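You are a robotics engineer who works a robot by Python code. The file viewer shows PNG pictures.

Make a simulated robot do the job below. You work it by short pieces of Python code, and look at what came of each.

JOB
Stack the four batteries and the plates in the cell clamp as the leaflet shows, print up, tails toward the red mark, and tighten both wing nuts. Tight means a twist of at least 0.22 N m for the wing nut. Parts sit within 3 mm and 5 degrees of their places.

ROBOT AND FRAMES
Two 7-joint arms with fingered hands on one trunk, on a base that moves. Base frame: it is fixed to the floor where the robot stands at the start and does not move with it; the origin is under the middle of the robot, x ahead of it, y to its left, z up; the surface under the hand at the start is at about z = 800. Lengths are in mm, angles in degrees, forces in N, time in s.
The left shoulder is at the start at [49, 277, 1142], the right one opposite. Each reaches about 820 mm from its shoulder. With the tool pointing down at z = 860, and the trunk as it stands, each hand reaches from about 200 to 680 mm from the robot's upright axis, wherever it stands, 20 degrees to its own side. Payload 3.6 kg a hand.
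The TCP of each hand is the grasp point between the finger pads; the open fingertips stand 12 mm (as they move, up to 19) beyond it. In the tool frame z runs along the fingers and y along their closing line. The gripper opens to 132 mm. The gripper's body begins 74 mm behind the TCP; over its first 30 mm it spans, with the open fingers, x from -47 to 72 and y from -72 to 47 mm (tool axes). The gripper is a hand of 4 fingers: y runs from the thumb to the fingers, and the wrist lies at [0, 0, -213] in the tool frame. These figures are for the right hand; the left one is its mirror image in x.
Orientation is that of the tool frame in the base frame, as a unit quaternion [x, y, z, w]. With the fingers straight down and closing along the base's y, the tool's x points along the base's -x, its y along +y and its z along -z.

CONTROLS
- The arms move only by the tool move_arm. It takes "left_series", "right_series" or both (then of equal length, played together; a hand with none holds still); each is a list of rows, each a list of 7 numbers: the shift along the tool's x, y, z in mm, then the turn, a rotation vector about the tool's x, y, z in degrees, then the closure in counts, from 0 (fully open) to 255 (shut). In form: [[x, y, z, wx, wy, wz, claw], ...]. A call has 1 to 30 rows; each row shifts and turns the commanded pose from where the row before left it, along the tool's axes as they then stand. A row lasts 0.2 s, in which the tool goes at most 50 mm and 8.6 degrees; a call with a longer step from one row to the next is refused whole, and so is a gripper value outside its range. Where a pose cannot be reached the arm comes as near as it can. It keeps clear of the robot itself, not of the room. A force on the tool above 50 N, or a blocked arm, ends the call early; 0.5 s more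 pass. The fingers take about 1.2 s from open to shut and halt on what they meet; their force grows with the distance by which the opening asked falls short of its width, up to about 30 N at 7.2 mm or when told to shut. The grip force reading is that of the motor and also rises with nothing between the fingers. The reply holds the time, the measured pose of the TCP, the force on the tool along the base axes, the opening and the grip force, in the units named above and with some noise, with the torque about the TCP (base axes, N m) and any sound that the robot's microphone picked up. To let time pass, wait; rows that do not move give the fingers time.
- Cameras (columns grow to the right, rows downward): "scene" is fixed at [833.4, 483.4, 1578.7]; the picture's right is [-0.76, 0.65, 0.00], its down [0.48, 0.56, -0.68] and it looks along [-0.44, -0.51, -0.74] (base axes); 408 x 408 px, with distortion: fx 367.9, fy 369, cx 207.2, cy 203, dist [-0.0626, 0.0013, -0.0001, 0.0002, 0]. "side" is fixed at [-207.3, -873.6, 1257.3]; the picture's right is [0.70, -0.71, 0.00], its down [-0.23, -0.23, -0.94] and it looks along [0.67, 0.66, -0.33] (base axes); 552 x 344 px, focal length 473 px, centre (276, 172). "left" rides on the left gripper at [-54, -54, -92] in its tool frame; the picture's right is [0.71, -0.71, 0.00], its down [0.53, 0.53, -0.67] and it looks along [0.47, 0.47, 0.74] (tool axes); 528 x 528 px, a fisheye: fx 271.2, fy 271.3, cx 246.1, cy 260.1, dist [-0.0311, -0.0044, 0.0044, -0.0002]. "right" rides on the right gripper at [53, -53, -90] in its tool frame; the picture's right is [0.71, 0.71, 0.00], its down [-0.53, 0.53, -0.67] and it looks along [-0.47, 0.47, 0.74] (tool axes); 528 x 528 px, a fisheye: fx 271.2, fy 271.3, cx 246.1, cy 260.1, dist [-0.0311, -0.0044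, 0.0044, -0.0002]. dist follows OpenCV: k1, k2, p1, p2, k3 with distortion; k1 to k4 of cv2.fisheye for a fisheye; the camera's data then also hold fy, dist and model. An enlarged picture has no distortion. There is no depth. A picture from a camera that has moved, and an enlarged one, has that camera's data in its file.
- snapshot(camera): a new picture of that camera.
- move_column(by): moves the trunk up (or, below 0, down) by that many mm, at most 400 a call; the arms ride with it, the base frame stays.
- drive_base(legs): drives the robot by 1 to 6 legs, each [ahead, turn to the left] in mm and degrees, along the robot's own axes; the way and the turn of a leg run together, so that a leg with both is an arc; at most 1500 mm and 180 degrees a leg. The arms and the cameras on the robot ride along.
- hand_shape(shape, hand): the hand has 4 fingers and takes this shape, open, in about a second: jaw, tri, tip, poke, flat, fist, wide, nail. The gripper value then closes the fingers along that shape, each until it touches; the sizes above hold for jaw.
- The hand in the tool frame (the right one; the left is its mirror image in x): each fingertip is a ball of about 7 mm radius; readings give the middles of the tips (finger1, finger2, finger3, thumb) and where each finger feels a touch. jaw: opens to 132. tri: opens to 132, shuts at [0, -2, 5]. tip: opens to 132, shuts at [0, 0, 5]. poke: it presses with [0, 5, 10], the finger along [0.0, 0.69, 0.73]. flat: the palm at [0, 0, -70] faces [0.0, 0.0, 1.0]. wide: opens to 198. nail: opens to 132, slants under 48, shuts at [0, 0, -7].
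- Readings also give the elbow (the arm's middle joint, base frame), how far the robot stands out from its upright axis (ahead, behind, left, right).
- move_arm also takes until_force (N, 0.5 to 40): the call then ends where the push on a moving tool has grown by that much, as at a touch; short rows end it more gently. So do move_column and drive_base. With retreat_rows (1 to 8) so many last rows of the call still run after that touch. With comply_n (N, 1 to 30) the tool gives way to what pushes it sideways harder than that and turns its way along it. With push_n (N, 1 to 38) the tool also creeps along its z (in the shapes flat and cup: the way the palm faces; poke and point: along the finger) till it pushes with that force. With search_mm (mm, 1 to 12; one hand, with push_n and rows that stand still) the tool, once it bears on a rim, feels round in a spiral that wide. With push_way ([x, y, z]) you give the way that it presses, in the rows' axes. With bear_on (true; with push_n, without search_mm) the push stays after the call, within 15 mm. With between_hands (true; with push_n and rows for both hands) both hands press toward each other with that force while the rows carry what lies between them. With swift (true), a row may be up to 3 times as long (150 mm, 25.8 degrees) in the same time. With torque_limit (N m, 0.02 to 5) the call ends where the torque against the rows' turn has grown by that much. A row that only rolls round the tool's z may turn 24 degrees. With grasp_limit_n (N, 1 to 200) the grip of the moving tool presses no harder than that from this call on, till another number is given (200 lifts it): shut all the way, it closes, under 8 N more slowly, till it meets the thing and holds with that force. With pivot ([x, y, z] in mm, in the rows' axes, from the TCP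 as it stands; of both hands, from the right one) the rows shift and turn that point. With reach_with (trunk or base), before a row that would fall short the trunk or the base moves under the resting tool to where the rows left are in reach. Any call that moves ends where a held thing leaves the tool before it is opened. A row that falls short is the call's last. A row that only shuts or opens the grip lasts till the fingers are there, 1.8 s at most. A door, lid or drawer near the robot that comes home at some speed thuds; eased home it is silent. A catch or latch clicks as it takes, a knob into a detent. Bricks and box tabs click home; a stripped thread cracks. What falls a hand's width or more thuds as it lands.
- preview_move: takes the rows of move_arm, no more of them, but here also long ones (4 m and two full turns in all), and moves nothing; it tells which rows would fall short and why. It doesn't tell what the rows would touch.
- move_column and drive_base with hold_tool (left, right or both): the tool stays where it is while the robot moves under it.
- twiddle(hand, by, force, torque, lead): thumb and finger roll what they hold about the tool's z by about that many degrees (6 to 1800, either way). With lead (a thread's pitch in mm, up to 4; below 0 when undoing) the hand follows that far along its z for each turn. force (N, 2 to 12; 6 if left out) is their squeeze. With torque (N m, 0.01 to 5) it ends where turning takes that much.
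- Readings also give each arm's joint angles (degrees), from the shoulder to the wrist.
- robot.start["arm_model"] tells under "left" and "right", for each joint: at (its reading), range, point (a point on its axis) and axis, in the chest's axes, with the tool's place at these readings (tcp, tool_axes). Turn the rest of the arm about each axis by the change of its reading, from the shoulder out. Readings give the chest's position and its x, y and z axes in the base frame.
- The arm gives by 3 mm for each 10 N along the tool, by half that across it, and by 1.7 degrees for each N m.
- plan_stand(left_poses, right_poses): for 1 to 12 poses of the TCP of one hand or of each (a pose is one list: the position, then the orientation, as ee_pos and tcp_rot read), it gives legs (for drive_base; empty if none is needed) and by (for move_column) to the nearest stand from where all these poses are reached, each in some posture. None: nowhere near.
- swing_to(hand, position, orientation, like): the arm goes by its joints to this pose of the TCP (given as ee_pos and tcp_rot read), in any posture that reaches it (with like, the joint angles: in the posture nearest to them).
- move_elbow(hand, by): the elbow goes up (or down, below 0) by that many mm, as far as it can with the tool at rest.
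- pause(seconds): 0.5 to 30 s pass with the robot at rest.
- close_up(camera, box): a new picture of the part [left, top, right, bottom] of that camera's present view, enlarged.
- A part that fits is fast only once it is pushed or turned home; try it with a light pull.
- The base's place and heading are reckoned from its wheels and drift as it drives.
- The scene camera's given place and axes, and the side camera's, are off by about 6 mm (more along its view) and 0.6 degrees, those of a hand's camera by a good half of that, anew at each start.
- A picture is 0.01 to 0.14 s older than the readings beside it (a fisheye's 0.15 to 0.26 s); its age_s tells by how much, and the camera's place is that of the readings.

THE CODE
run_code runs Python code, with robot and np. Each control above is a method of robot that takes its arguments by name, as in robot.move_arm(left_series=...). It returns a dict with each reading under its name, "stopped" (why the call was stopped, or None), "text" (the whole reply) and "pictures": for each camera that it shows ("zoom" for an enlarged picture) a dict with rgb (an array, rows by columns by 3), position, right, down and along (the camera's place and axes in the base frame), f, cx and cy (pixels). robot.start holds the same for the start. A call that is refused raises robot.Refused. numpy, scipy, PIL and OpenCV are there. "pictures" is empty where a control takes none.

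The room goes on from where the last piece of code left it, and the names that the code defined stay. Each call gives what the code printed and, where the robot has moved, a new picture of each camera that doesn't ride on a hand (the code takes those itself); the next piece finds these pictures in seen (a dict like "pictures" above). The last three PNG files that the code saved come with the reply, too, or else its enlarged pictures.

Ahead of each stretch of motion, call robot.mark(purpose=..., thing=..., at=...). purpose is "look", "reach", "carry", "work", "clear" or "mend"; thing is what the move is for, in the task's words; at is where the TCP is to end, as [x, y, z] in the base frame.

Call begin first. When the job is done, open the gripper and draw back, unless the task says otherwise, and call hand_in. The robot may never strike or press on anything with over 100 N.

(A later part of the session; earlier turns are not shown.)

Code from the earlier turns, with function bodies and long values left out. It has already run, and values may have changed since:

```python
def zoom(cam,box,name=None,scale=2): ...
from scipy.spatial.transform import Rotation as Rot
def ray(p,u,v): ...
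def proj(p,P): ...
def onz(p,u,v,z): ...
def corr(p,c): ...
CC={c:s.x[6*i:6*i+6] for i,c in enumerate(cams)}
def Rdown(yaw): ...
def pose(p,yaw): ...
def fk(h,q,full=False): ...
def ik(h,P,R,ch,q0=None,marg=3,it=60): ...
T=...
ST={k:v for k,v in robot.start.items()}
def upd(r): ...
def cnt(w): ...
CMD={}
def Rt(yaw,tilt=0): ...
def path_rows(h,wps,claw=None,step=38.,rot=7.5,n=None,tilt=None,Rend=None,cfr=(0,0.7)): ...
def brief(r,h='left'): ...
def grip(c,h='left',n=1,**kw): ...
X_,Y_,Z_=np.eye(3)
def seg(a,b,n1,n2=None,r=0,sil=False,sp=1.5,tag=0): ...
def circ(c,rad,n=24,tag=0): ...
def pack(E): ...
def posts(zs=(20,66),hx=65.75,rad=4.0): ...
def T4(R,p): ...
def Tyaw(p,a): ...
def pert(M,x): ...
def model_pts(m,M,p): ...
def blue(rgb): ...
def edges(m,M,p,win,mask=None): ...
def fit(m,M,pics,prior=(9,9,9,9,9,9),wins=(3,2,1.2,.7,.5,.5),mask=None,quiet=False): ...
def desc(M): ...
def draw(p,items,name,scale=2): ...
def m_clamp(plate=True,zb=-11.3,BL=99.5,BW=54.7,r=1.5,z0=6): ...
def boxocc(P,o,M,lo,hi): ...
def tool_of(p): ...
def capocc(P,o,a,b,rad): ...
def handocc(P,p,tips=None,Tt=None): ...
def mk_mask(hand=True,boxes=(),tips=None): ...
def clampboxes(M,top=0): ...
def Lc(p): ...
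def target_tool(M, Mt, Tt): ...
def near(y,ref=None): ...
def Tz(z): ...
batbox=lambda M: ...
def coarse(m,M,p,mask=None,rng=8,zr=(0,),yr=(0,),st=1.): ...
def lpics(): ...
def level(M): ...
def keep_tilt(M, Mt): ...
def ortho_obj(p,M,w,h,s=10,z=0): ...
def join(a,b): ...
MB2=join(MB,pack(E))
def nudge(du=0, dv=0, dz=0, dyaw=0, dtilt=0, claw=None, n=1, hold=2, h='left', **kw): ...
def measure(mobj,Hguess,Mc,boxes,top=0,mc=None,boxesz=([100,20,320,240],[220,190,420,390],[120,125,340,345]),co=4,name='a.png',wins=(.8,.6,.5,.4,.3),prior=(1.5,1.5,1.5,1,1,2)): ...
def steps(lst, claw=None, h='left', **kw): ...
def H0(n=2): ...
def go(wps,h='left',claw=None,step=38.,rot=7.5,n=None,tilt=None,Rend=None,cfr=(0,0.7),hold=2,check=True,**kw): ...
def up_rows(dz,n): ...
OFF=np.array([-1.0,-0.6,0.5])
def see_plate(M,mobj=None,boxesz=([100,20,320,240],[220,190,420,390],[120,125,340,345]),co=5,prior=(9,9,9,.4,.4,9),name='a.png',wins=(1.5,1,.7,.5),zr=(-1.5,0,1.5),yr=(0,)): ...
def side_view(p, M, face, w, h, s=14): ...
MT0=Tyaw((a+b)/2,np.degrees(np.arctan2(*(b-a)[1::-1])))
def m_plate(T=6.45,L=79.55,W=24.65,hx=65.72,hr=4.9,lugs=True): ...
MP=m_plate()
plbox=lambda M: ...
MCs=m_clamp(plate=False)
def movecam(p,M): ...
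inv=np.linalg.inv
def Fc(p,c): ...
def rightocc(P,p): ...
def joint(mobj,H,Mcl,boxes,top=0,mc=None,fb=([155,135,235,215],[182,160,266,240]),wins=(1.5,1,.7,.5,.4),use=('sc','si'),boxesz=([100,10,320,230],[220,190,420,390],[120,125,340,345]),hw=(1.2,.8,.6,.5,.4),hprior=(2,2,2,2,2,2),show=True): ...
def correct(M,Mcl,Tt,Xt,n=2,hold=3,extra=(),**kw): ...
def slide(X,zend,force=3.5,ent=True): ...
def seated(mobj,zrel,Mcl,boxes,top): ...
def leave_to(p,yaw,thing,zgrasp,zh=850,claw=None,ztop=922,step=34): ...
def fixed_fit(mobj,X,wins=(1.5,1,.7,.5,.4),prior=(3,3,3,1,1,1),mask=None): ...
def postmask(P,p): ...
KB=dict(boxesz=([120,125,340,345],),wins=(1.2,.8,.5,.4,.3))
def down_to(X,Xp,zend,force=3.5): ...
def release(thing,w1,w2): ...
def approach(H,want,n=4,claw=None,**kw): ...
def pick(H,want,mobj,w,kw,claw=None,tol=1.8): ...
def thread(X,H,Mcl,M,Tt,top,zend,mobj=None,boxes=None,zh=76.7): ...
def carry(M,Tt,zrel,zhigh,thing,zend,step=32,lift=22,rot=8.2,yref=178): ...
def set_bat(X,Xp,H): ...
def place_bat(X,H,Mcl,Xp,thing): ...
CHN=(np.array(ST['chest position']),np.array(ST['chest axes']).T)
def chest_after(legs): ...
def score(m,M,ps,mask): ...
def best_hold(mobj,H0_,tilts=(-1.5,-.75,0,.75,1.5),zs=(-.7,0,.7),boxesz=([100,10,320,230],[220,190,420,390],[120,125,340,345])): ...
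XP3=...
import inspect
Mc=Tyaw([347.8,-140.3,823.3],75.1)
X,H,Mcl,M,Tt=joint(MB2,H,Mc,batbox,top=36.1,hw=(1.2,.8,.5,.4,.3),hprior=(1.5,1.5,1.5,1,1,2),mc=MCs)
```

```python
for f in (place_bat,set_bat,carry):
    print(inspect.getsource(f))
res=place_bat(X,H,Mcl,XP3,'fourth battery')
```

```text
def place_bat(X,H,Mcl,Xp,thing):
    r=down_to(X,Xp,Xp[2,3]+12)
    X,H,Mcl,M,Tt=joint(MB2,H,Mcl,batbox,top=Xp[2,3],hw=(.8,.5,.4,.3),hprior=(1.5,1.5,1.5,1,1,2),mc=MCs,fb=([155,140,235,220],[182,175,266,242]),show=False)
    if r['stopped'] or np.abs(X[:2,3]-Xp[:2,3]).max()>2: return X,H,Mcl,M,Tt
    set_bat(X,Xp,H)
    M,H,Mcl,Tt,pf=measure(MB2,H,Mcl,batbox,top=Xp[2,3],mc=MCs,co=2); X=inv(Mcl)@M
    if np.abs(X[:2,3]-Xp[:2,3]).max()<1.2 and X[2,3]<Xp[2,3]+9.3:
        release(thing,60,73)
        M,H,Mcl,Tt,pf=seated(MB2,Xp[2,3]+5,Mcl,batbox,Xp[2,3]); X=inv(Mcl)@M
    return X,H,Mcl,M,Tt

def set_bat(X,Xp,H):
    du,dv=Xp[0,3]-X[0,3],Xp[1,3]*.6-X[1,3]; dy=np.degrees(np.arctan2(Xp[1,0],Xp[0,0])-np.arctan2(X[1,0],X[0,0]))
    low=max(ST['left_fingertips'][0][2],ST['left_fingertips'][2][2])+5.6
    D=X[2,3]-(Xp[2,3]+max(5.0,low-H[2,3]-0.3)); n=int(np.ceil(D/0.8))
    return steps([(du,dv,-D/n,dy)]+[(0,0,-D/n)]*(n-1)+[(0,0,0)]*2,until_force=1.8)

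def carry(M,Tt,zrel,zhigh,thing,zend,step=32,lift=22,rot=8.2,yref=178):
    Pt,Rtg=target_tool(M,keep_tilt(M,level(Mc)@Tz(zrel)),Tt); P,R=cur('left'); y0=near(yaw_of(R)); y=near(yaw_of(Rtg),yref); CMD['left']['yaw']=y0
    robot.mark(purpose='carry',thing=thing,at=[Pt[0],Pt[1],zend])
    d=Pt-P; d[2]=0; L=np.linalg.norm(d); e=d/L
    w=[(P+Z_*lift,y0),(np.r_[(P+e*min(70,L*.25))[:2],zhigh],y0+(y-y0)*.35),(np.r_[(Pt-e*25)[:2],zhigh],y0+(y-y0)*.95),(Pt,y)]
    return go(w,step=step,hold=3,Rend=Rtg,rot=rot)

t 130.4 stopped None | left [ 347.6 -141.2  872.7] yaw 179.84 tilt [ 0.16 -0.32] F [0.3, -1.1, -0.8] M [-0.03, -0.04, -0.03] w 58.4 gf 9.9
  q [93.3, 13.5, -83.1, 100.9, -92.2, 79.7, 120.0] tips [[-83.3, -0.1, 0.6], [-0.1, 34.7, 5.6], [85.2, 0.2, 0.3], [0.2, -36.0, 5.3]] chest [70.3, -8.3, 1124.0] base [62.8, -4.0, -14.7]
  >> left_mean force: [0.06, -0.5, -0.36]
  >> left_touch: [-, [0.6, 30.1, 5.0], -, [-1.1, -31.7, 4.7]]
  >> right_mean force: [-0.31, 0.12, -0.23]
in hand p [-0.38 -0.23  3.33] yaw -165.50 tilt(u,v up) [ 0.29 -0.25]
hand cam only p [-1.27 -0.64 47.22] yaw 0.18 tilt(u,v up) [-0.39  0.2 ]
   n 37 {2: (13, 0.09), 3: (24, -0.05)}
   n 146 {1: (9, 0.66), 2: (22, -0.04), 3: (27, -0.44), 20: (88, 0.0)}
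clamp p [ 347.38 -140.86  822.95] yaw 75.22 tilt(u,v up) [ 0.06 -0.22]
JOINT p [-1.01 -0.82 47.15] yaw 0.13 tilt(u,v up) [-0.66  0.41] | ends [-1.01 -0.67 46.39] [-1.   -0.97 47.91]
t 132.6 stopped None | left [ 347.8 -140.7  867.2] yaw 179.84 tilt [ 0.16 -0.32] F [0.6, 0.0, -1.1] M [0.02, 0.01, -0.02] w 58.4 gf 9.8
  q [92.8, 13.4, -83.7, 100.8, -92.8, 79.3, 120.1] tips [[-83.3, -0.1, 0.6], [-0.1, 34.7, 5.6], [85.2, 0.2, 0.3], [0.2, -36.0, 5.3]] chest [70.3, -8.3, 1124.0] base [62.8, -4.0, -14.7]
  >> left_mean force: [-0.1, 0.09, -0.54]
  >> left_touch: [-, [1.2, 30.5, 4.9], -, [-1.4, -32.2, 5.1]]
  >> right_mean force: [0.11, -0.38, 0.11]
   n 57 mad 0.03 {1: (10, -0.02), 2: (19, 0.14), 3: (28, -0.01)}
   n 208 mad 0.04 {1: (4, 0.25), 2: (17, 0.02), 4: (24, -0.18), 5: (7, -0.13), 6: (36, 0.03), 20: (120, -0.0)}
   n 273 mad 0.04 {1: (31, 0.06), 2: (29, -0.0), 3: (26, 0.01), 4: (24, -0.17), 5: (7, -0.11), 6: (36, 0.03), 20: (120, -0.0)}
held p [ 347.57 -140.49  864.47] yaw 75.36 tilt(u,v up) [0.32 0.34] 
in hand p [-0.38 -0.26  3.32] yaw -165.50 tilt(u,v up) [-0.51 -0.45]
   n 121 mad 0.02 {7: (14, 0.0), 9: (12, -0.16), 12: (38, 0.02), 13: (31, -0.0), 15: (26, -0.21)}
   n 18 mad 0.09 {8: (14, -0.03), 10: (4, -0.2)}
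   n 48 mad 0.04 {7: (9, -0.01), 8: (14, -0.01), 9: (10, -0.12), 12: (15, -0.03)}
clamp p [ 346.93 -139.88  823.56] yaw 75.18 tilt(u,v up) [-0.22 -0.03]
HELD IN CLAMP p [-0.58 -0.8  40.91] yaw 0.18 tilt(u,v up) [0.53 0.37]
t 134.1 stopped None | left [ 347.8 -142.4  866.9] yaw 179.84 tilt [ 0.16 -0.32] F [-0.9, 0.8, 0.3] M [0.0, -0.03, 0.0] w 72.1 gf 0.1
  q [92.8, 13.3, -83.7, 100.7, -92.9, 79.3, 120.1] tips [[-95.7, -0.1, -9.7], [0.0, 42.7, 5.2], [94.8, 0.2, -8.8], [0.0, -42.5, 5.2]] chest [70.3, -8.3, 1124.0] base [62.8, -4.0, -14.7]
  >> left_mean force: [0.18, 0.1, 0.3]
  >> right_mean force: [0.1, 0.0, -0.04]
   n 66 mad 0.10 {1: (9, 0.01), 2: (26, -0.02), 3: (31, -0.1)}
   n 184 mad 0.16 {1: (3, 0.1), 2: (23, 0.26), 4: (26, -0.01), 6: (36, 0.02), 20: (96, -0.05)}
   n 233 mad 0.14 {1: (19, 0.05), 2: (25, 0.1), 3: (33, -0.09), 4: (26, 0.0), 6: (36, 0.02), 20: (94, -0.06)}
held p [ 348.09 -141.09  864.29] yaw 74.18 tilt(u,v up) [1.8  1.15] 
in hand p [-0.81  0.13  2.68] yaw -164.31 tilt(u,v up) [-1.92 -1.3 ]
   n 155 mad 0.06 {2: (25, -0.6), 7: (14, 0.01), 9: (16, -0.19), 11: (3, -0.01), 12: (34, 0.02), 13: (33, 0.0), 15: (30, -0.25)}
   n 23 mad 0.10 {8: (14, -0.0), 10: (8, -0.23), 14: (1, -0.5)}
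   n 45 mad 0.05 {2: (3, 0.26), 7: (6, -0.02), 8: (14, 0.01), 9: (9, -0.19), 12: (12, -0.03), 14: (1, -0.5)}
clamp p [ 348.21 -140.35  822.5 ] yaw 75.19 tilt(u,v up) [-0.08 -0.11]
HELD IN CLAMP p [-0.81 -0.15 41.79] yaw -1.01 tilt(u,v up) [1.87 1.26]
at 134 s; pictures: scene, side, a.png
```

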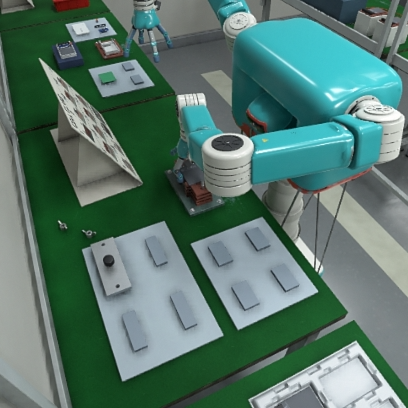

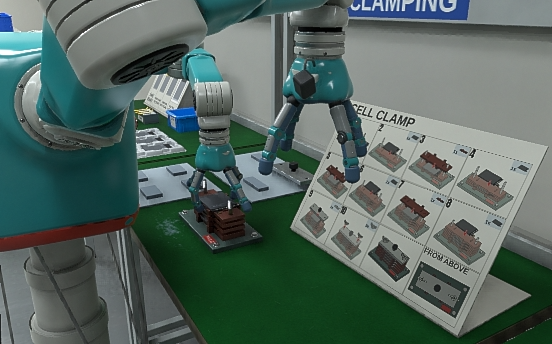

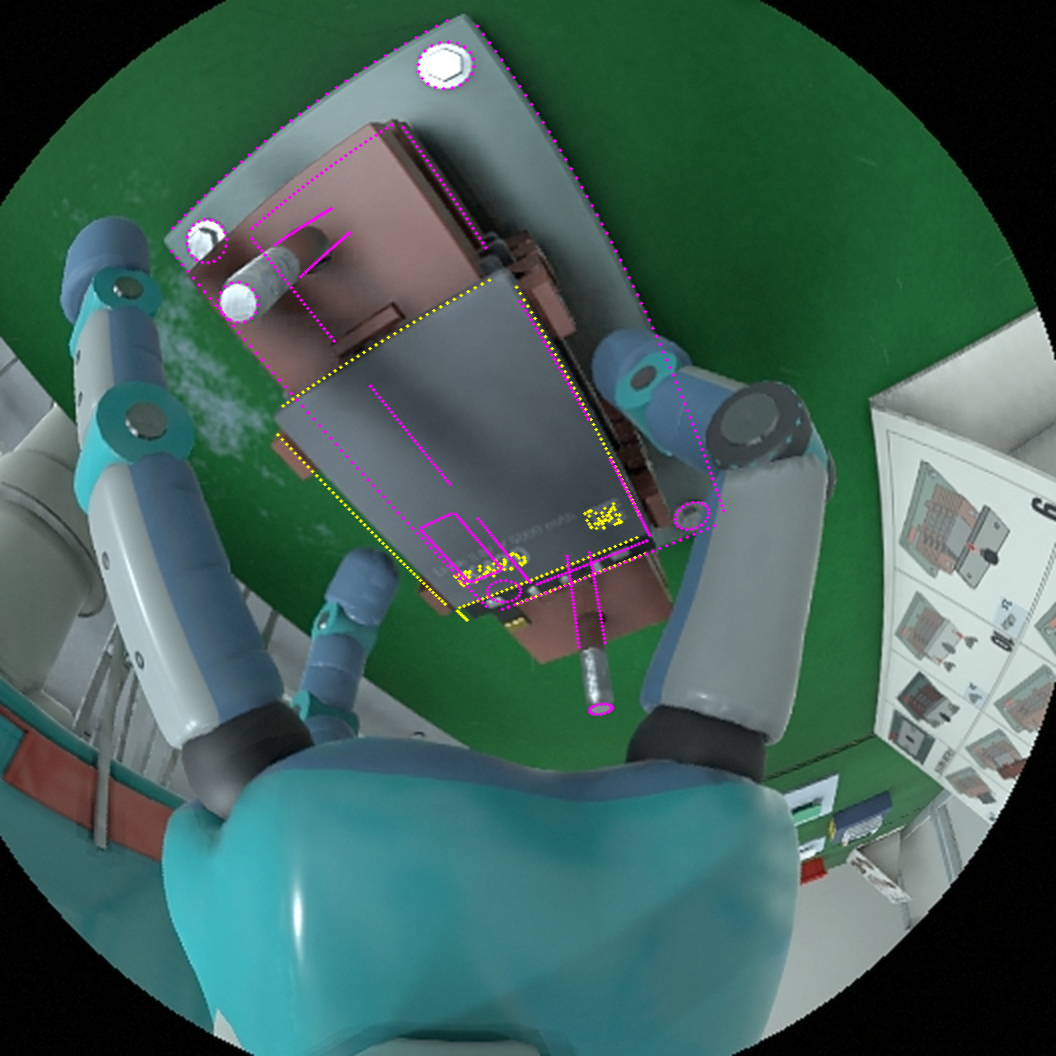

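```python
X,H,Mcl,M,Tt=res
Hh=T4(Rot.from_euler('z',0).as_matrix(),[0,0,0]) if False else None
Tt=tool_of(Lc(robot.snapshot(camera='left')['pictures']['left']))
Hg=inv(Tt)@Mcl@Tyaw([-0.58,-0.8,41.0],0.18)
M,H,Mcl,Tt,pf=measure(MB2,Hg,Mcl,batbox,top=36.1,mc=MCs,co=2,wins=(.8,.5,.4,.3),prior=(1.5,1.5,1.5,1,1,2))
XB4=fixed_fit(MB2,Tyaw([-0.5,-0.8,41.1],0),mask=postmask,wins=(1,.7,.5,.4))
```

```text
n 68 mad 0.06 {1: (11, -0.04), 2: (34, 0.07), 3: (23, -0.01)}
   n 225 mad 0.03 {1: (5, 0.24), 2: (30, 0.01), 4: (27, -0.16), 5: (7, -0.15), 6: (36, 0.03), 20: (120, -0.0)}
   n 300 mad 0.03 {1: (46, 0.1), 2: (43, -0.0), 3: (21, -0.0), 4: (27, -0.14), 5: (7, -0.14), 6: (36, 0.03), 20: (120, -0.0)}
held p [ 349.24 -141.16  863.78] yaw 75.21 tilt(u,v up) [0.59 0.14] 
in hand p [-0.75 -1.03  3.2 ] yaw -165.34 tilt(u,v up) [-0.72 -0.29]
   n 130 mad 0.03 {7: (14, -0.02), 9: (16, -0.2), 11: (3, -0.07), 12: (34, 0.01), 13: (33, 0.01), 15: (30, -0.27)}
   n 21 mad 0.08 {8: (14, 0.02), 10: (7, -0.21)}
   n 41 mad 0.05 {7: (6, -0.04), 8: (14, 0.04), 9: (9, -0.16), 12: (12, -0.04)}
clamp p [ 348.21 -140.36  822.67] yaw 75.18 tilt(u,v up) [-0.12 -0.08]
HELD IN CLAMP p [-0.59 -1.26 41.11] yaw 0.03 tilt(u,v up) [0.71 0.22]
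   n 195 mad 0.15 {1: (6, 0.41), 2: (24, 0.08), 3: (24, -0.14), 4: (9, -0.31), 6: (23, 0.02), 20: (109, -0.02)}
   n 195 mad 0.10 {1: (31, 0.11), 2: (36, 0.06), 3: (33, -0.0), 5: (6, -0.56), 20: (89, -0.0)}
FIXED p [-0.43 -1.36 41.16] yaw -0.01 tilt(u,v up) [-0.05 -0.13]
at 134 s; pictures: a.png, b.png, c.png
```

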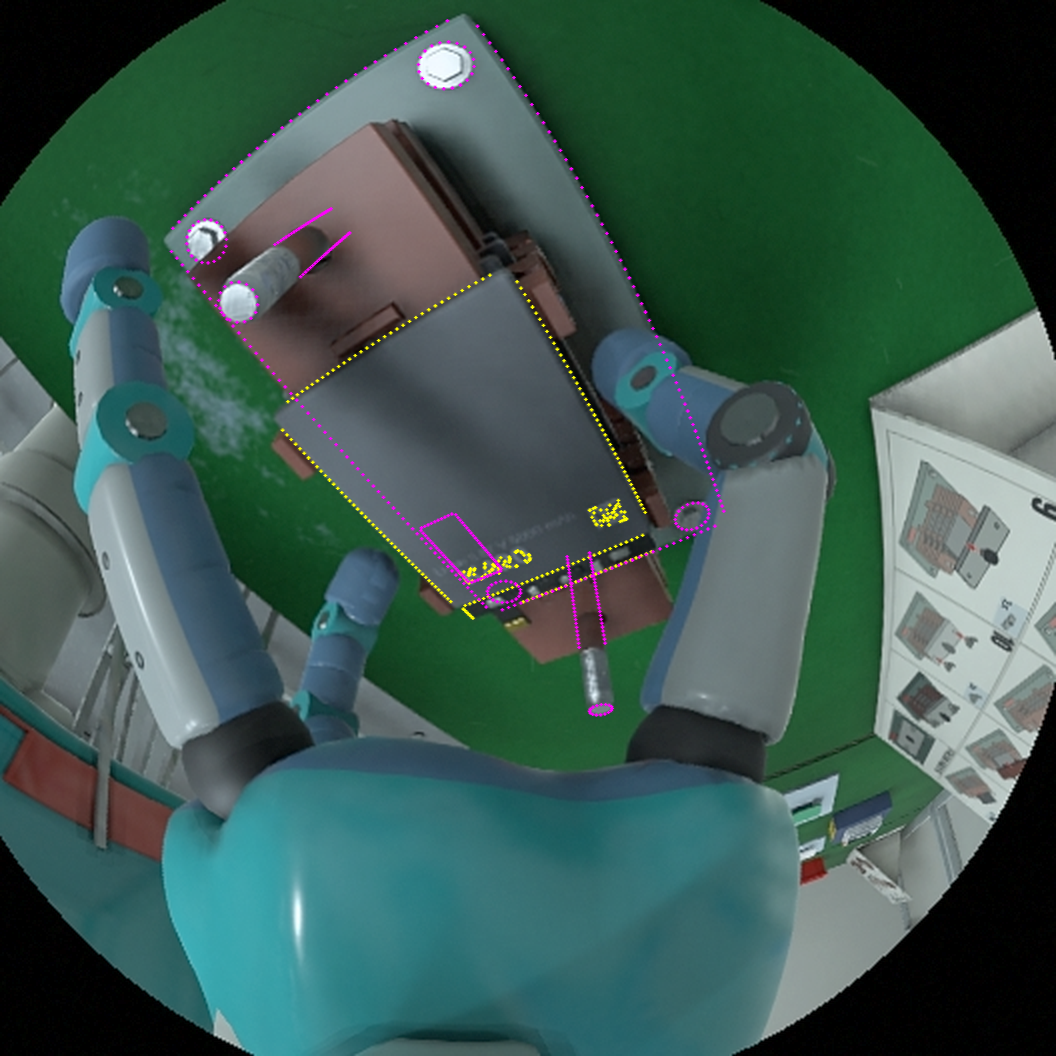

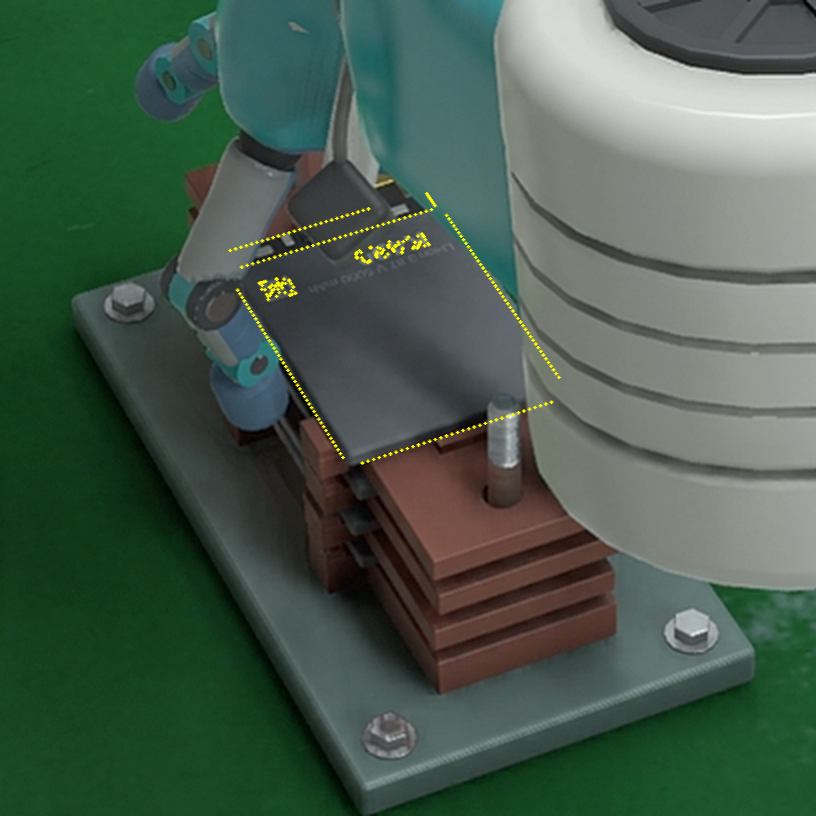

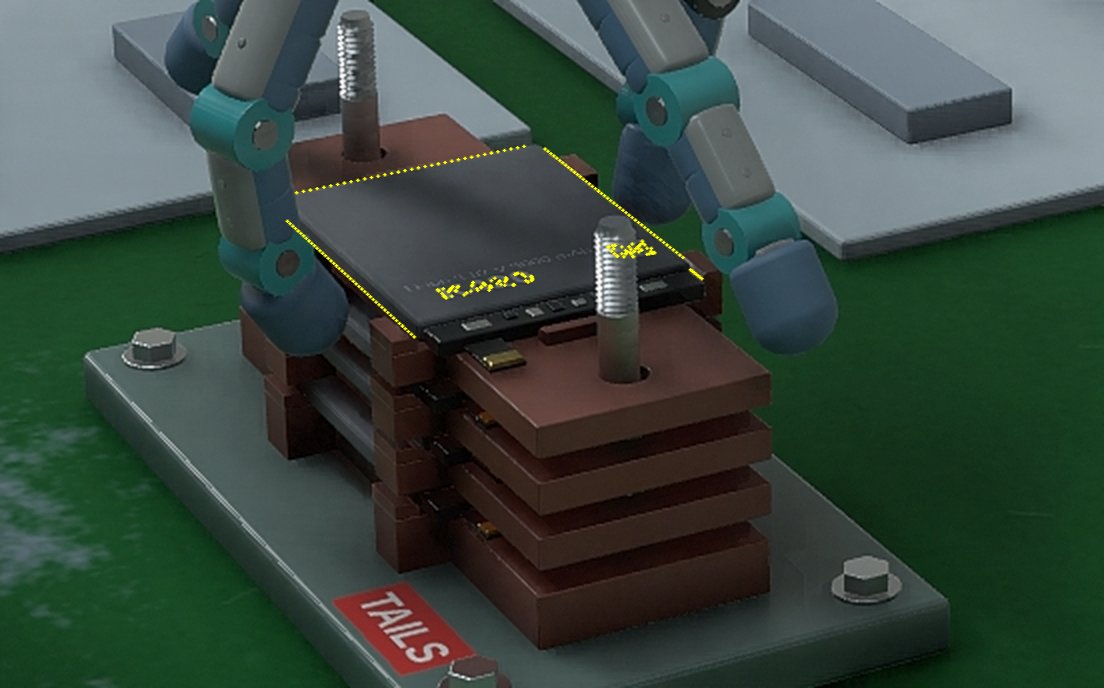

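```python
z1=zoom('scene',[82,228,152,298],'a.png'); z2=zoom('scene',[48,200,108,260],'b.png'); z3=zoom('side',[260,150,330,200],'c.png')
print(desc(MT0)); print(T.keys() if isinstance(T,dict) else type(T)); print(T); print(CHN)
print({k:v for k,v in ST.items() if k not in('pictures','text')})
```

```text
p [684.69 -47.05 824.49] yaw 74.96 tilt(u,v up) [0. 0.]
dict_keys(['B1', 'B2', 'B3', 'B4', 'P1', 'P2', 'P3', 'TP', 'cl', 'clh', 'N1', 'N2', 'pA', 'pB', 'B4h', 'B2h', 'TPh', 'pBh', 'pAh'])
{'B1': array([445.68,  84.98, 820.  ]), 'B2': array([341.54, 122.45, 820.  ]), 'B3': array([483.72, 224.31, 820.  ]), 'B4': array([373.36, 247.77, 820.  ]), 'P1': array([569.03, -15.12, 822.  ]), 'P2': array([615.56, 157.13, 822.  ]), 'P3': array([732.63, 126.51, 822.  ]), 'TP': array([685., -47., 850.]), 'cl': array([ 351.43, -137.88,  830.  ]), 'clh': array([ 351.43, -137.88,  920.  ]), 'N1': array([ 675., -179.,  815.]), 'N2': array([ 718., -248.,  815.]), 'pA': array([ 333., -203.,  895.]), 'pB': array([367., -76., 895.]), 'B4h': array([373.36, 247.77, 900.  ]), 'B2h': array([341.54, 122.45, 900.  ]), 'TPh': array([685., -47., 900.]), 'pBh': array([367., -76., 935.]), 'pAh': array([ 333., -203.,  935.])}
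(array([  10.6,    7.1, 1124.3]), array([[ 0.97,  0.25,  0.04],
       [-0.25,  0.97, -0.01],
       [-0.04,  0.  ,  1.  ]]))
{'stopped': None, 'time_s': 134.1, 'left_ee_pos': [347.8, -142.4, 866.9], 'left_tcp_rot': [-0.706, 0.708, -0.003, -0.001], 'left_force': [-0.9, 0.8, 0.3], 'left_moment': [0.0, -0.03, 0.0], 'left_grip_width': 72.1, 'left_gripper_force': 0.1, 'left_shape': 'tip', 'left_fingertips': [[-95.7, -0.1, -9.7], [0.0, 42.7, 5.2], [94.8, 0.2, -8.8], [0.0, -42.5, 5.2]], 'left_joint angles': [92.8, 13.3, -83.7, 100.7, -92.9, 79.3, 120.1], 'left_elbow': [465.0, 117.1, 1137.5], 'right_ee_pos': [230.6, -504.3, 1070.0], 'right_tcp_rot': [0.129, 0.992, 0.0, -0.001], 'right_force': [-0.2, -0.4, -0.7], 'right_moment': [0.01, -0.02, 0.01], 'right_grip_width': 131.8, 'right_gripper_force': 0.0, 'right_shape': 'jaw', 'right_fingertips': [[71.9, 0.3, 5.2], [0.0, 72.5, 4.8], [-72.2, 0.3, 5.0], [0.7, -73.1, 5.8]], 'right_joint angles': [68.9, 116.4, -49.7, 125.7, 118.2, -93.1, -58.3], 'right_elbow': [-52.0, -565.0, 1256.9], 'trunk travel left (down, up)': [-402.0, 274.0], 'robot x, y, heading': [62.8, -4.0, -14.7], 'stands out': [416.0, 258.0, 347.0, 645.0], 'chest position': [70.3, -8.3, 1124.0], 'chest axes': [[0.9664, -0.2541, -0.038], [0.2543, 0.9671, 0.0001], [0.0368, -0.0097, 0.9993]], 'arm_model': {'left': {'at': [91.3, 57.29, -48.43, 100.66, -73.43, 114.6, -21.49], 'range': [[-66.0, 170.0], [-23.0, 147.0], [-147.0, 147.0], [2.0, 144.0], [-164.0, 164.0], [-115.0, 115.0], [-172.0, 172.0]], 'point': [[18.9, 214.6, 1.5], [39.0, 276.5, 21.1], [110.5, 333.6, 40.6], [291.1, 445.2, 99.8], [344.7, 380.7, 147.9], [406.7, 215.0, 231.9], [408.9, 215.0, 176.9]], 'axis': [[0.0003, -0.9553, -0.2955], [-0.0236, -0.2955, 0.9551], [-0.7645, -0.6103, -0.2077], [0.4452, -0.2667, -0.8548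], [-0.3168, 0.846, -0.429], [0.9297, 0.3665, 0.0362], [-0.0389, 0.0, 0.9992]], 'slides': [False, False, False, False, False, False, False], 'tcp': [415.0, 215.0, 19.1], 'tool_axes': [[-0.9992, -0.0003, -0.0389], [-0.0003, 1.0, 0.0], [0.0389, 0.0, -0.9992]]}, 'right': {'at': [91.86, 44.35, -46.6, 116.76, 110.24, -110.83, 6.81], 'range': [[-66.0, 170.0], [-23.0, 147.0], [-147.0, 147.0], [2.0, 144.0], [-164.0, 164.0], [-115.0, 115.0], [-172.0, 172.0]], 'point': [[18.9, -214.6, 1.5], [39.0, -276.5, 21.3], [122.2, -316.5, 36.6], [325.4, -385.9, 86.1], [341.1, -300.7, 129.0], [316.7, -118.9, 197.7], [318.8, -118.9, 142.8]], 'axis': [[-0.0003, -0.9553, 0.2955], [0.0334, -0.2953, -0.9548], [0.8891, -0.4276, 0.1633], [-0.3379, -0.3724, 0.8644], [-0.1246, 0.928, 0.3511], [0.9922, 0.1186, 0.0387], [0.039, 0.0001, -0.9992]], 'slides': [False, False, False, False, False, False, False], 'tcp': [325.0, -118.9, -15.0], 'tool_axes': [[-0.9992, 0.0, -0.039], [0.0, 1.0, 0.0001], [0.039, 0.0001, -0.9992]]}}, "left joints allow a turn about the tool's z of": [290.0, -50.0], "right joints allow a turn about the tool's z of": [230.0, -110.0], 'left_mean force': [0.18, 0.1, 0.3], 'left_touch': [None, [1.2, 30.5, 4.9], None, [-1.4, -32.2, 5.1]], 'right_mean force': [0.1, 0.0, -0.04], 'stopped in row 10 (left hand)': "the force on the tool changed by as much as was asked; the commanded pose now lies on the row's line, as far along as the tool got", 'stopped in row 2 (left hand)': "the force on the tool changed by as much as was asked; the commanded pose now lies on the row's line, as far along as the tool got"}
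at 134 s; pictures: a.png, b.png, c.png
```

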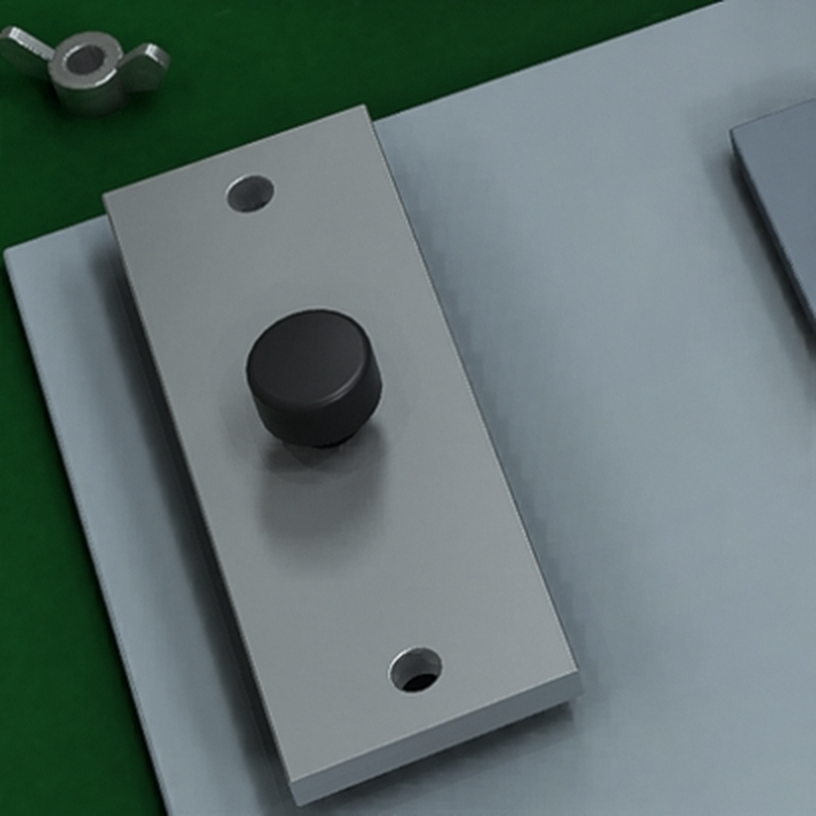

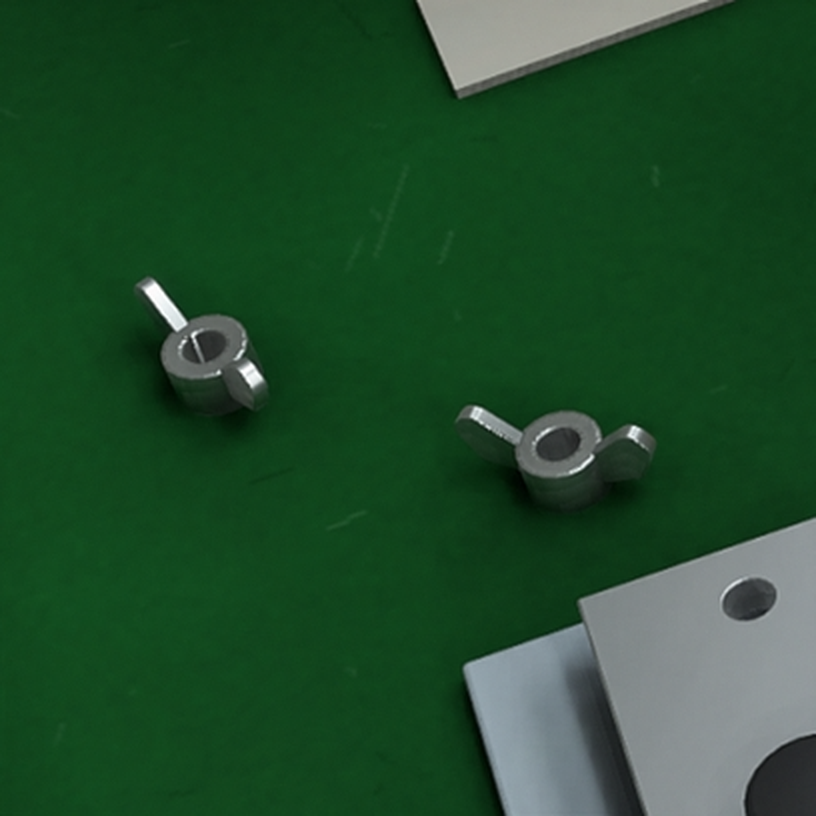

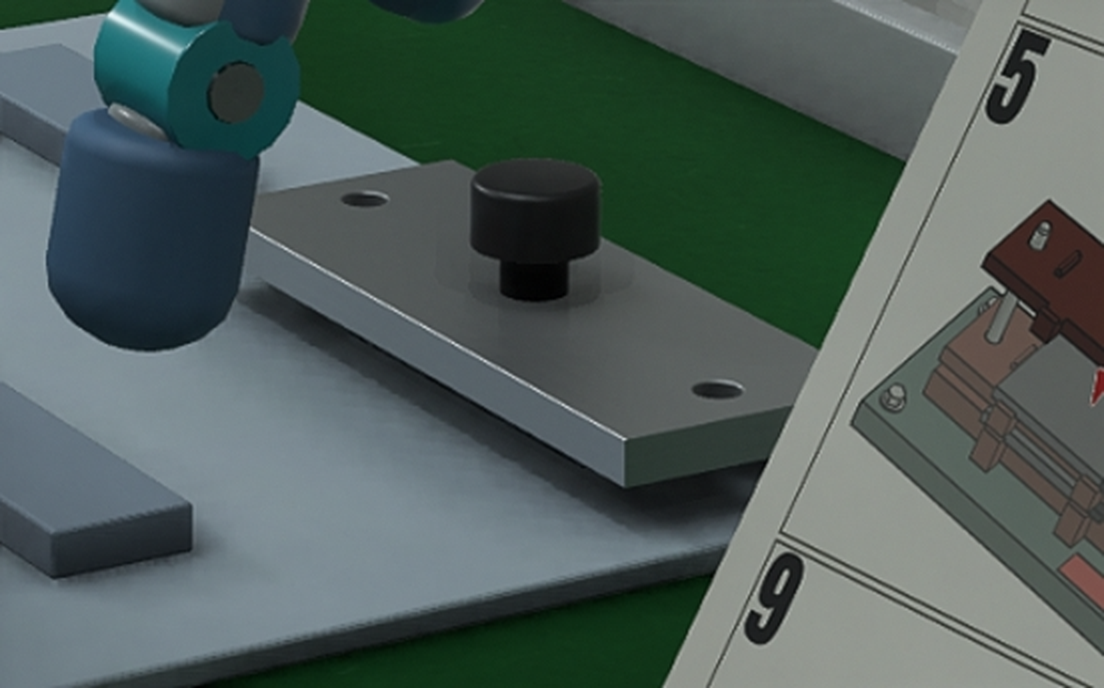

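```python
CHN=(np.array(ST['chest position']),np.array(ST['chest axes']).T)
def m_top(T=10,L=79.55,W=29.5,hx=65.72,hr=4.9,kr=13,k0=12,k1=28,knob=True):
    E=[]
    for s in (1,-1):
        for z,nz in ((0,Z_),(-T,-Z_)):
            E+=seg((-L+1,s*W,z),(L-1,s*W,z),nz,s*Y_,0,True,tag=(1 if s>0 else 2)+(10 if z else 0))
            E+=seg((s*L,-W+1,z),(s*L,W-1,z),nz,s*X_,0,True,sp=1,tag=(3 if s>0 else 4)+(10 if z else 0))
        E+=circ((s*hx,0,0),hr,40,tag=5 if s>0 else 6)
    return pack(E)
```

```text
at 134 s; pictures: none, as the robot has not moved
```

```python
def cyl(c,rad,z0,z1,tag):
    return []
p1=corr(zoom('scene',[82,228,152,298]),CC['sc']); p2=corr(zoom('side',[260,150,330,200]),CC['si'])
def occ_side(P,p):
    uv=proj(p,P)
    if p is p2: return ~((uv[:,0]<260/2*p['rgb'].shape[1]/552)|(uv[:,0]>(990-uv[:,1]*2*0.49)/2*p['rgb'].shape[1]/552)) if p['rgb'].shape[1]==552 else np.ones(len(P),bool)
    return np.ones(len(P),bool)
print(p1['rgb'].shape,p2['rgb'].shape)
MTm=m_top(); MT=fit(MTm,MT0,[p1,p2],wins=(2,1.5,1,.7,.5),prior=(9,9,9,.3,.3,3),mask=occ_side); print(desc(MT))
kn=pack(circ((0,0,28),13,40,tag=7)+circ((0,0,12),13,40,tag=8)+circ((0,0,0),6.5,40,tag=9))
draw(p1,[(MTm,MT,(255,255,0)),(kn,MT,(255,0,255))],'a.png'); draw(p2,[(MTm,MT,(255,255,0)),(kn,MT,(255,0,255))],'b.png')
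```

```text
(408, 408, 3) (344, 552, 3)
   n 402 mad 0.07 {1: (104, 0.1), 2: (104, 0.04), 4: (57, -0.05), 5: (40, 0.09), 6: (40, 0.08), 13: (57, -0.01)}
   n 317 mad 0.14 {2: (71, 0.15), 3: (45, -0.14), 5: (40, -0.29), 6: (40, -0.34), 11: (90, -0.12), 14: (31, 0.08)}
p [684.93 -46.85 824.42] yaw 75.20 tilt(u,v up) [-0.02  0.07]
at 134 s; pictures: a.png, b.png
```

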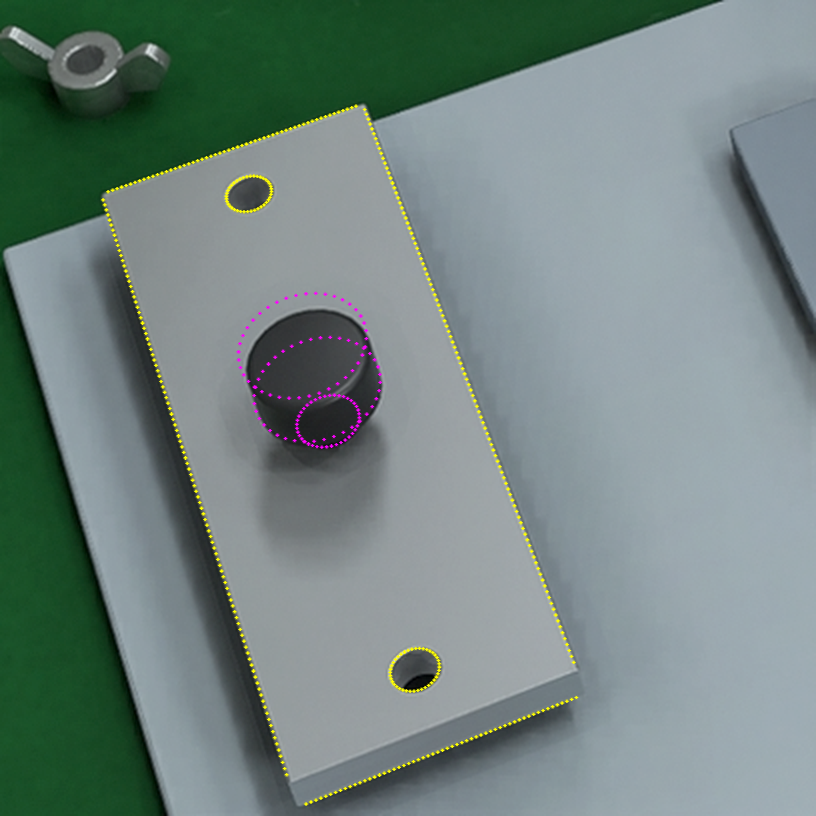

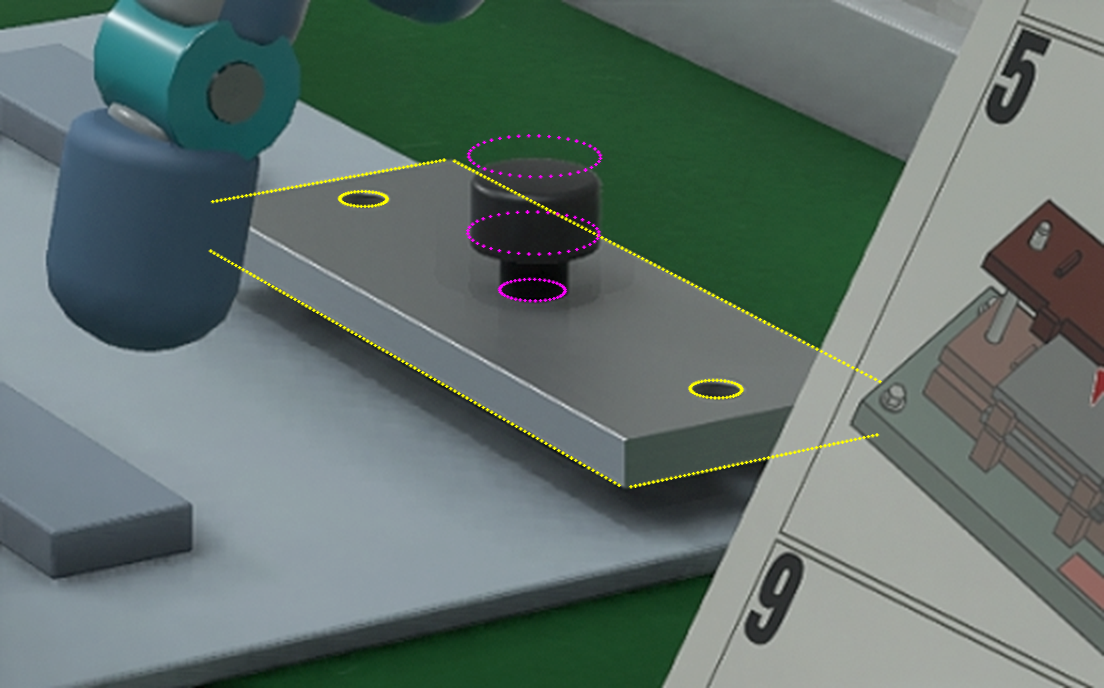

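```python
pn=corr(zoom('scene',[48,200,108,260]),CC['sc'])
# hub-top centres, wing tips (in 816-px picture coordinates)
for nm,c,w1,w2,bot in (('N2',(204,346),(145,283),(253,378),(213,414)),('N1',(558,442),(468,411),(641,432),(566,510))):
    for zt in (810,812,814):
        print(nm,zt,onz(pn,np.array(c)/2,zt),'bottom front',onz(pn,np.array(bot)/2,800))
    a=onz(pn,np.array(w1)/2,820); b=onz(pn,np.array(w2)/2,820); print(' wings',a,b,(a+b)/2,np.linalg.norm(a-b),np.degrees(np.arctan2(*(b-a)[1::-1])))
def q_of(y): return list(Rot.from_matrix(Rdown(y)).as_quat())
def pose(p,y): return [float(v) for v in p]+[float(v) for v in q_of(y)]
for nm,ps in (('nuts+posts',[pose([675,-179,815],180),pose([718,-248,815],180),pose([333,-203,890],180),pose([367,-76,890],180),pose([367,-76,930],180)]),
              ('all',[pose([685,-47,846],180),pose([675,-179,815],180),pose([718,-248,815],180),pose([333,-203,890],180),pose([367,-76,890],180),pose([367,-76,930],180)]),
              ('N1+posts',[pose([675,-179,815],180),pose([333,-203,890],180),pose([367,-76,890],180)])):
    for h in ('left','right'):
        r=robot.plan_stand(**{h+'_poses':ps}); print(nm,h,r['text'] if isinstance(r,dict) else r)
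```

```text
Traceback (most recent call last):
  File "code77", line 5, in <module>
    print(nm,zt,onz(pn,np.array(c)/2,zt),'bottom front',onz(pn,np.array(bot)/2,800))
                ~~~^^^^^^^^^^^^^^^^^^^^^
TypeError: onz() missing 1 required positional argument: 'z'
at 134 s; pictures: 480_zoom.png
```

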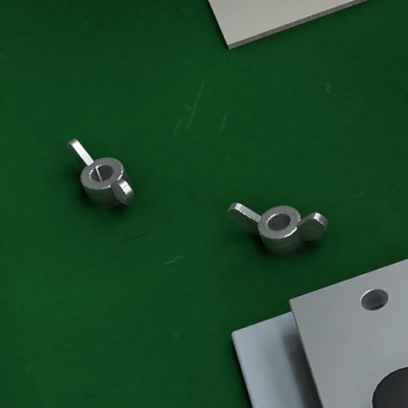

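```python
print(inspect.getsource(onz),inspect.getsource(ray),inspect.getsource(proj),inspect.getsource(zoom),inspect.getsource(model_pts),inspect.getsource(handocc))
def oz(p,uv,z): return onz(p,uv[0],uv[1],z)
for nm,c,w1,w2,bot in (('N2',(204,346),(145,283),(253,378),(213,414)),('N1',(558,442),(468,411),(641,432),(566,510))):
    for zt in (810,812,814):
        print(nm,zt,oz(pn,np.array(c)/2,zt),'bottom front',oz(pn,np.array(bot)/2,800))
    a=oz(pn,np.array(w1)/2,820); b=oz(pn,np.array(w2)/2,820); print(' wings',a,b,(a+b)/2,np.linalg.norm(a-b),np.degrees(np.arctan2(*(b-a)[1::-1])))
def q_of(y): return list(Rot.from_matrix(Rdown(y)).as_quat())
def pose(p,y): return [float(v) for v in p]+[float(v) for v in q_of(y)]
for nm,ps in (('nuts+posts',[pose([675,-179,815],180),pose([718,-248,815],180),pose([333,-203,890],180),pose([367,-76,890],180),pose([367,-76,930],180)]),
              ('all',[pose([685,-47,846],180),pose([675,-179,815],180),pose([718,-248,815],180),pose([333,-203,890],180),pose([367,-76,890],180),pose([367,-76,930],180)]),
              ('N1+posts',[pose([675,-179,815],180),pose([333,-203,890],180),pose([367,-76,890],180)])):
    for h in ('left','right'):
        r=robot.plan_stand(**{h+'_poses':ps}); print(nm,h,r['text'] if isinstance(r,dict) and 'text' in r else r)
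```

```text
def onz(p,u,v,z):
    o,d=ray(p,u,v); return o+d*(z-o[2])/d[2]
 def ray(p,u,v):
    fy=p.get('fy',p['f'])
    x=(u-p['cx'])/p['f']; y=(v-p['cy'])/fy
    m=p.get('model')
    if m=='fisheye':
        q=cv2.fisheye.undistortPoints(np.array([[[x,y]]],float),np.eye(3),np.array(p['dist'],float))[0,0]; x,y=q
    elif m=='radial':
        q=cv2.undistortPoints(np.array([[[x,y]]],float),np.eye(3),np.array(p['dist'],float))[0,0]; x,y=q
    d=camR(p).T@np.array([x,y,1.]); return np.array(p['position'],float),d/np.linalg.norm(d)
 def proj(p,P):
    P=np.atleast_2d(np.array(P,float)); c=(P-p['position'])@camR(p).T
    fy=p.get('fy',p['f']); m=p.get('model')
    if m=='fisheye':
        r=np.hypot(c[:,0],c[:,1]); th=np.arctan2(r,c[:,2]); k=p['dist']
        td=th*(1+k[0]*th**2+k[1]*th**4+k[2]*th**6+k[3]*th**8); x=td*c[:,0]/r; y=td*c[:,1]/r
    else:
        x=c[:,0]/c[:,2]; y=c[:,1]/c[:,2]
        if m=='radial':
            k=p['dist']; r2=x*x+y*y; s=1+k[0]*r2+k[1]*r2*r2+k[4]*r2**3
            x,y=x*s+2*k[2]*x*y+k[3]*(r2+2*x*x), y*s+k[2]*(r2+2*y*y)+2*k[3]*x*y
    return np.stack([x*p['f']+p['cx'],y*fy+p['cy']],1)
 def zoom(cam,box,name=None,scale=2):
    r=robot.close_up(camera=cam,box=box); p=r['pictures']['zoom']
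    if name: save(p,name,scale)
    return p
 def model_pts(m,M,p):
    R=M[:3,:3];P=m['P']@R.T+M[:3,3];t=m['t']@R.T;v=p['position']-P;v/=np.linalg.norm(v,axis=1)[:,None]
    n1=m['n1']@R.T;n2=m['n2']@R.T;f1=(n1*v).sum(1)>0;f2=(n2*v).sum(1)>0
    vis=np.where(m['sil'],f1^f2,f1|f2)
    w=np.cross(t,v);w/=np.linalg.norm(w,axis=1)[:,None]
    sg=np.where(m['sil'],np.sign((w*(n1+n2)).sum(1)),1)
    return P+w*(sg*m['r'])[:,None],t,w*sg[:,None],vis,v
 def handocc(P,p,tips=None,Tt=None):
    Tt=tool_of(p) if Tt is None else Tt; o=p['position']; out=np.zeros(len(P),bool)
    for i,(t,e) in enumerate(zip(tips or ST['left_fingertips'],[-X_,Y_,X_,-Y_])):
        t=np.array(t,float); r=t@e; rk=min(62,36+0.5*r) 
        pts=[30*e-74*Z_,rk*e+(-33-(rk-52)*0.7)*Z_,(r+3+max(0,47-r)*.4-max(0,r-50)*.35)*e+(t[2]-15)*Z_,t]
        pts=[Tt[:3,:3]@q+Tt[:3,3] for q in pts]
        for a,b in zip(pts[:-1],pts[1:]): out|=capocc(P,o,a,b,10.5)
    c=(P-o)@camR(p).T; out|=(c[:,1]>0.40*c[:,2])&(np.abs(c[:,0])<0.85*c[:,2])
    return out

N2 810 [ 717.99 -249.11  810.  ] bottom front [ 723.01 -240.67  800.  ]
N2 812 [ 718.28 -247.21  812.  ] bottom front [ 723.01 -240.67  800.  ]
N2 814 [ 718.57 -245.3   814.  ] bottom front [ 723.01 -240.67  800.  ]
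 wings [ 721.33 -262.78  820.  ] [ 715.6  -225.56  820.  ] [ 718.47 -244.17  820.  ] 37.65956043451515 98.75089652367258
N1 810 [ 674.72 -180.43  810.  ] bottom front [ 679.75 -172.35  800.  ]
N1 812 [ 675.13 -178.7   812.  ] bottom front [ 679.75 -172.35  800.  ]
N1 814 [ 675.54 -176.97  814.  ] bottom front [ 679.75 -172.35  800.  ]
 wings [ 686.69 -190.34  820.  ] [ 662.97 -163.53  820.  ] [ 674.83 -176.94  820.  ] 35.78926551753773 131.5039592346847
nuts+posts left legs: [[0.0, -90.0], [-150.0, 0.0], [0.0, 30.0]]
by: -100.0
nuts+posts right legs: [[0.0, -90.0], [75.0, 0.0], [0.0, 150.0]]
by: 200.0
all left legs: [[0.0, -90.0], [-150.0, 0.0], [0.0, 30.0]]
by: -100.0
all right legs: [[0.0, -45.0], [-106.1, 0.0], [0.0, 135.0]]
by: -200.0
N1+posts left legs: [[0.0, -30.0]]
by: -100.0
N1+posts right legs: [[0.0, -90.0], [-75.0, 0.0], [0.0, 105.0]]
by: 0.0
at 134 s; pictures: scene, side
```

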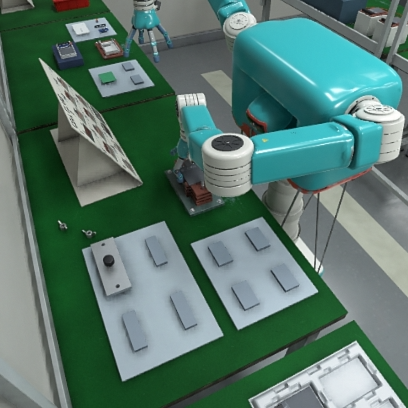

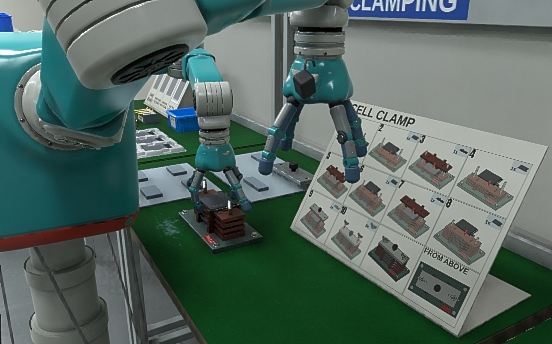

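```python
MTP=MTm
pk=MT[:3,3]+np.array([-2,-0.8,0])
print(OFF)
r=leave_to(pk,210,'top plate',847,zh=884)
r=upd(robot.hand_shape(shape='jaw',hand='left')); CMD['left']['claw']=0; brief(r)
Mg=MT.copy(); Mg[:3,3]+=[-2,-0.8,0]
KT=dict(boxesz=([130,10,350,230],[140,180,360,400],[60,100,400,440]))
M,H,Tt=see_plate(Mg,MTP,**KT)
```

```text
[-1.  -0.6  0.5]
t 137.4 stopped None | left [683.6 -47.1 881.9] yaw -150.36 tilt [-0.22  0.53] F [1.2, -0.5, 0.1] M [0.01, -0.06, -0.02] w 72.2 gf 0.0
  q [89.4, 18.8, -80.6, 36.7, -85.2, 84.0, 79.3] tips [[-95.7, -0.1, -9.7], [0.0, 42.7, 5.2], [96.3, 0.1, -10.7], [0.0, -42.5, 5.2]] chest [70.5, -8.4, 1124.0] base [62.8, -4.0, -14.7]
  >> left_mean force: [0.46, 0.21, -0.16]
  >> right_mean force: [-0.18, -0.08, -0.29]
t 138.3 stopped None | left [683.6 -47.2 882.2] yaw -150.36 tilt [-0.28  0.43] F [0.0, 0.1, -0.2] M [0.02, 0.02, 0.02] w 128.8 gf 0.0
  q [89.5, 18.8, -80.6, 36.8, -85.2, 84.0, 79.4] tips [[-74.4, -0.4, 5.2], [-0.2, 72.3, 6.1], [70.0, -0.1, 7.6], [0.5, -71.4, 6.3]] chest [70.4, -8.3, 1124.0] base [62.8, -4.0, -14.7]
   n 237 mad 0.07 {1: (70, -0.01), 2: (70, 0.04), 3: (57, -0.05), 5: (40, 0.15)}
   n 219 mad 0.07 {1: (61, 0.04), 2: (61, 0.03), 4: (57, -0.02), 6: (40, -0.0)}
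   n 343 mad 0.09 {1: (103, -0.1), 2: (103, 0.03), 4: (57, 0.0), 5: (40, 0.11), 6: (40, -0.11)}
part p [683.41 -49.07 824.66] yaw 75.22 tilt(u,v up) [ 0.02 -0.06] 
in tool p [ 0.93  0.63 57.89] yaw -135.46 tilt(u,v up) [0.27 0.48] 
tool [683.83 -48.34 882.56]
at 138 s; pictures: scene, side, a.png
```

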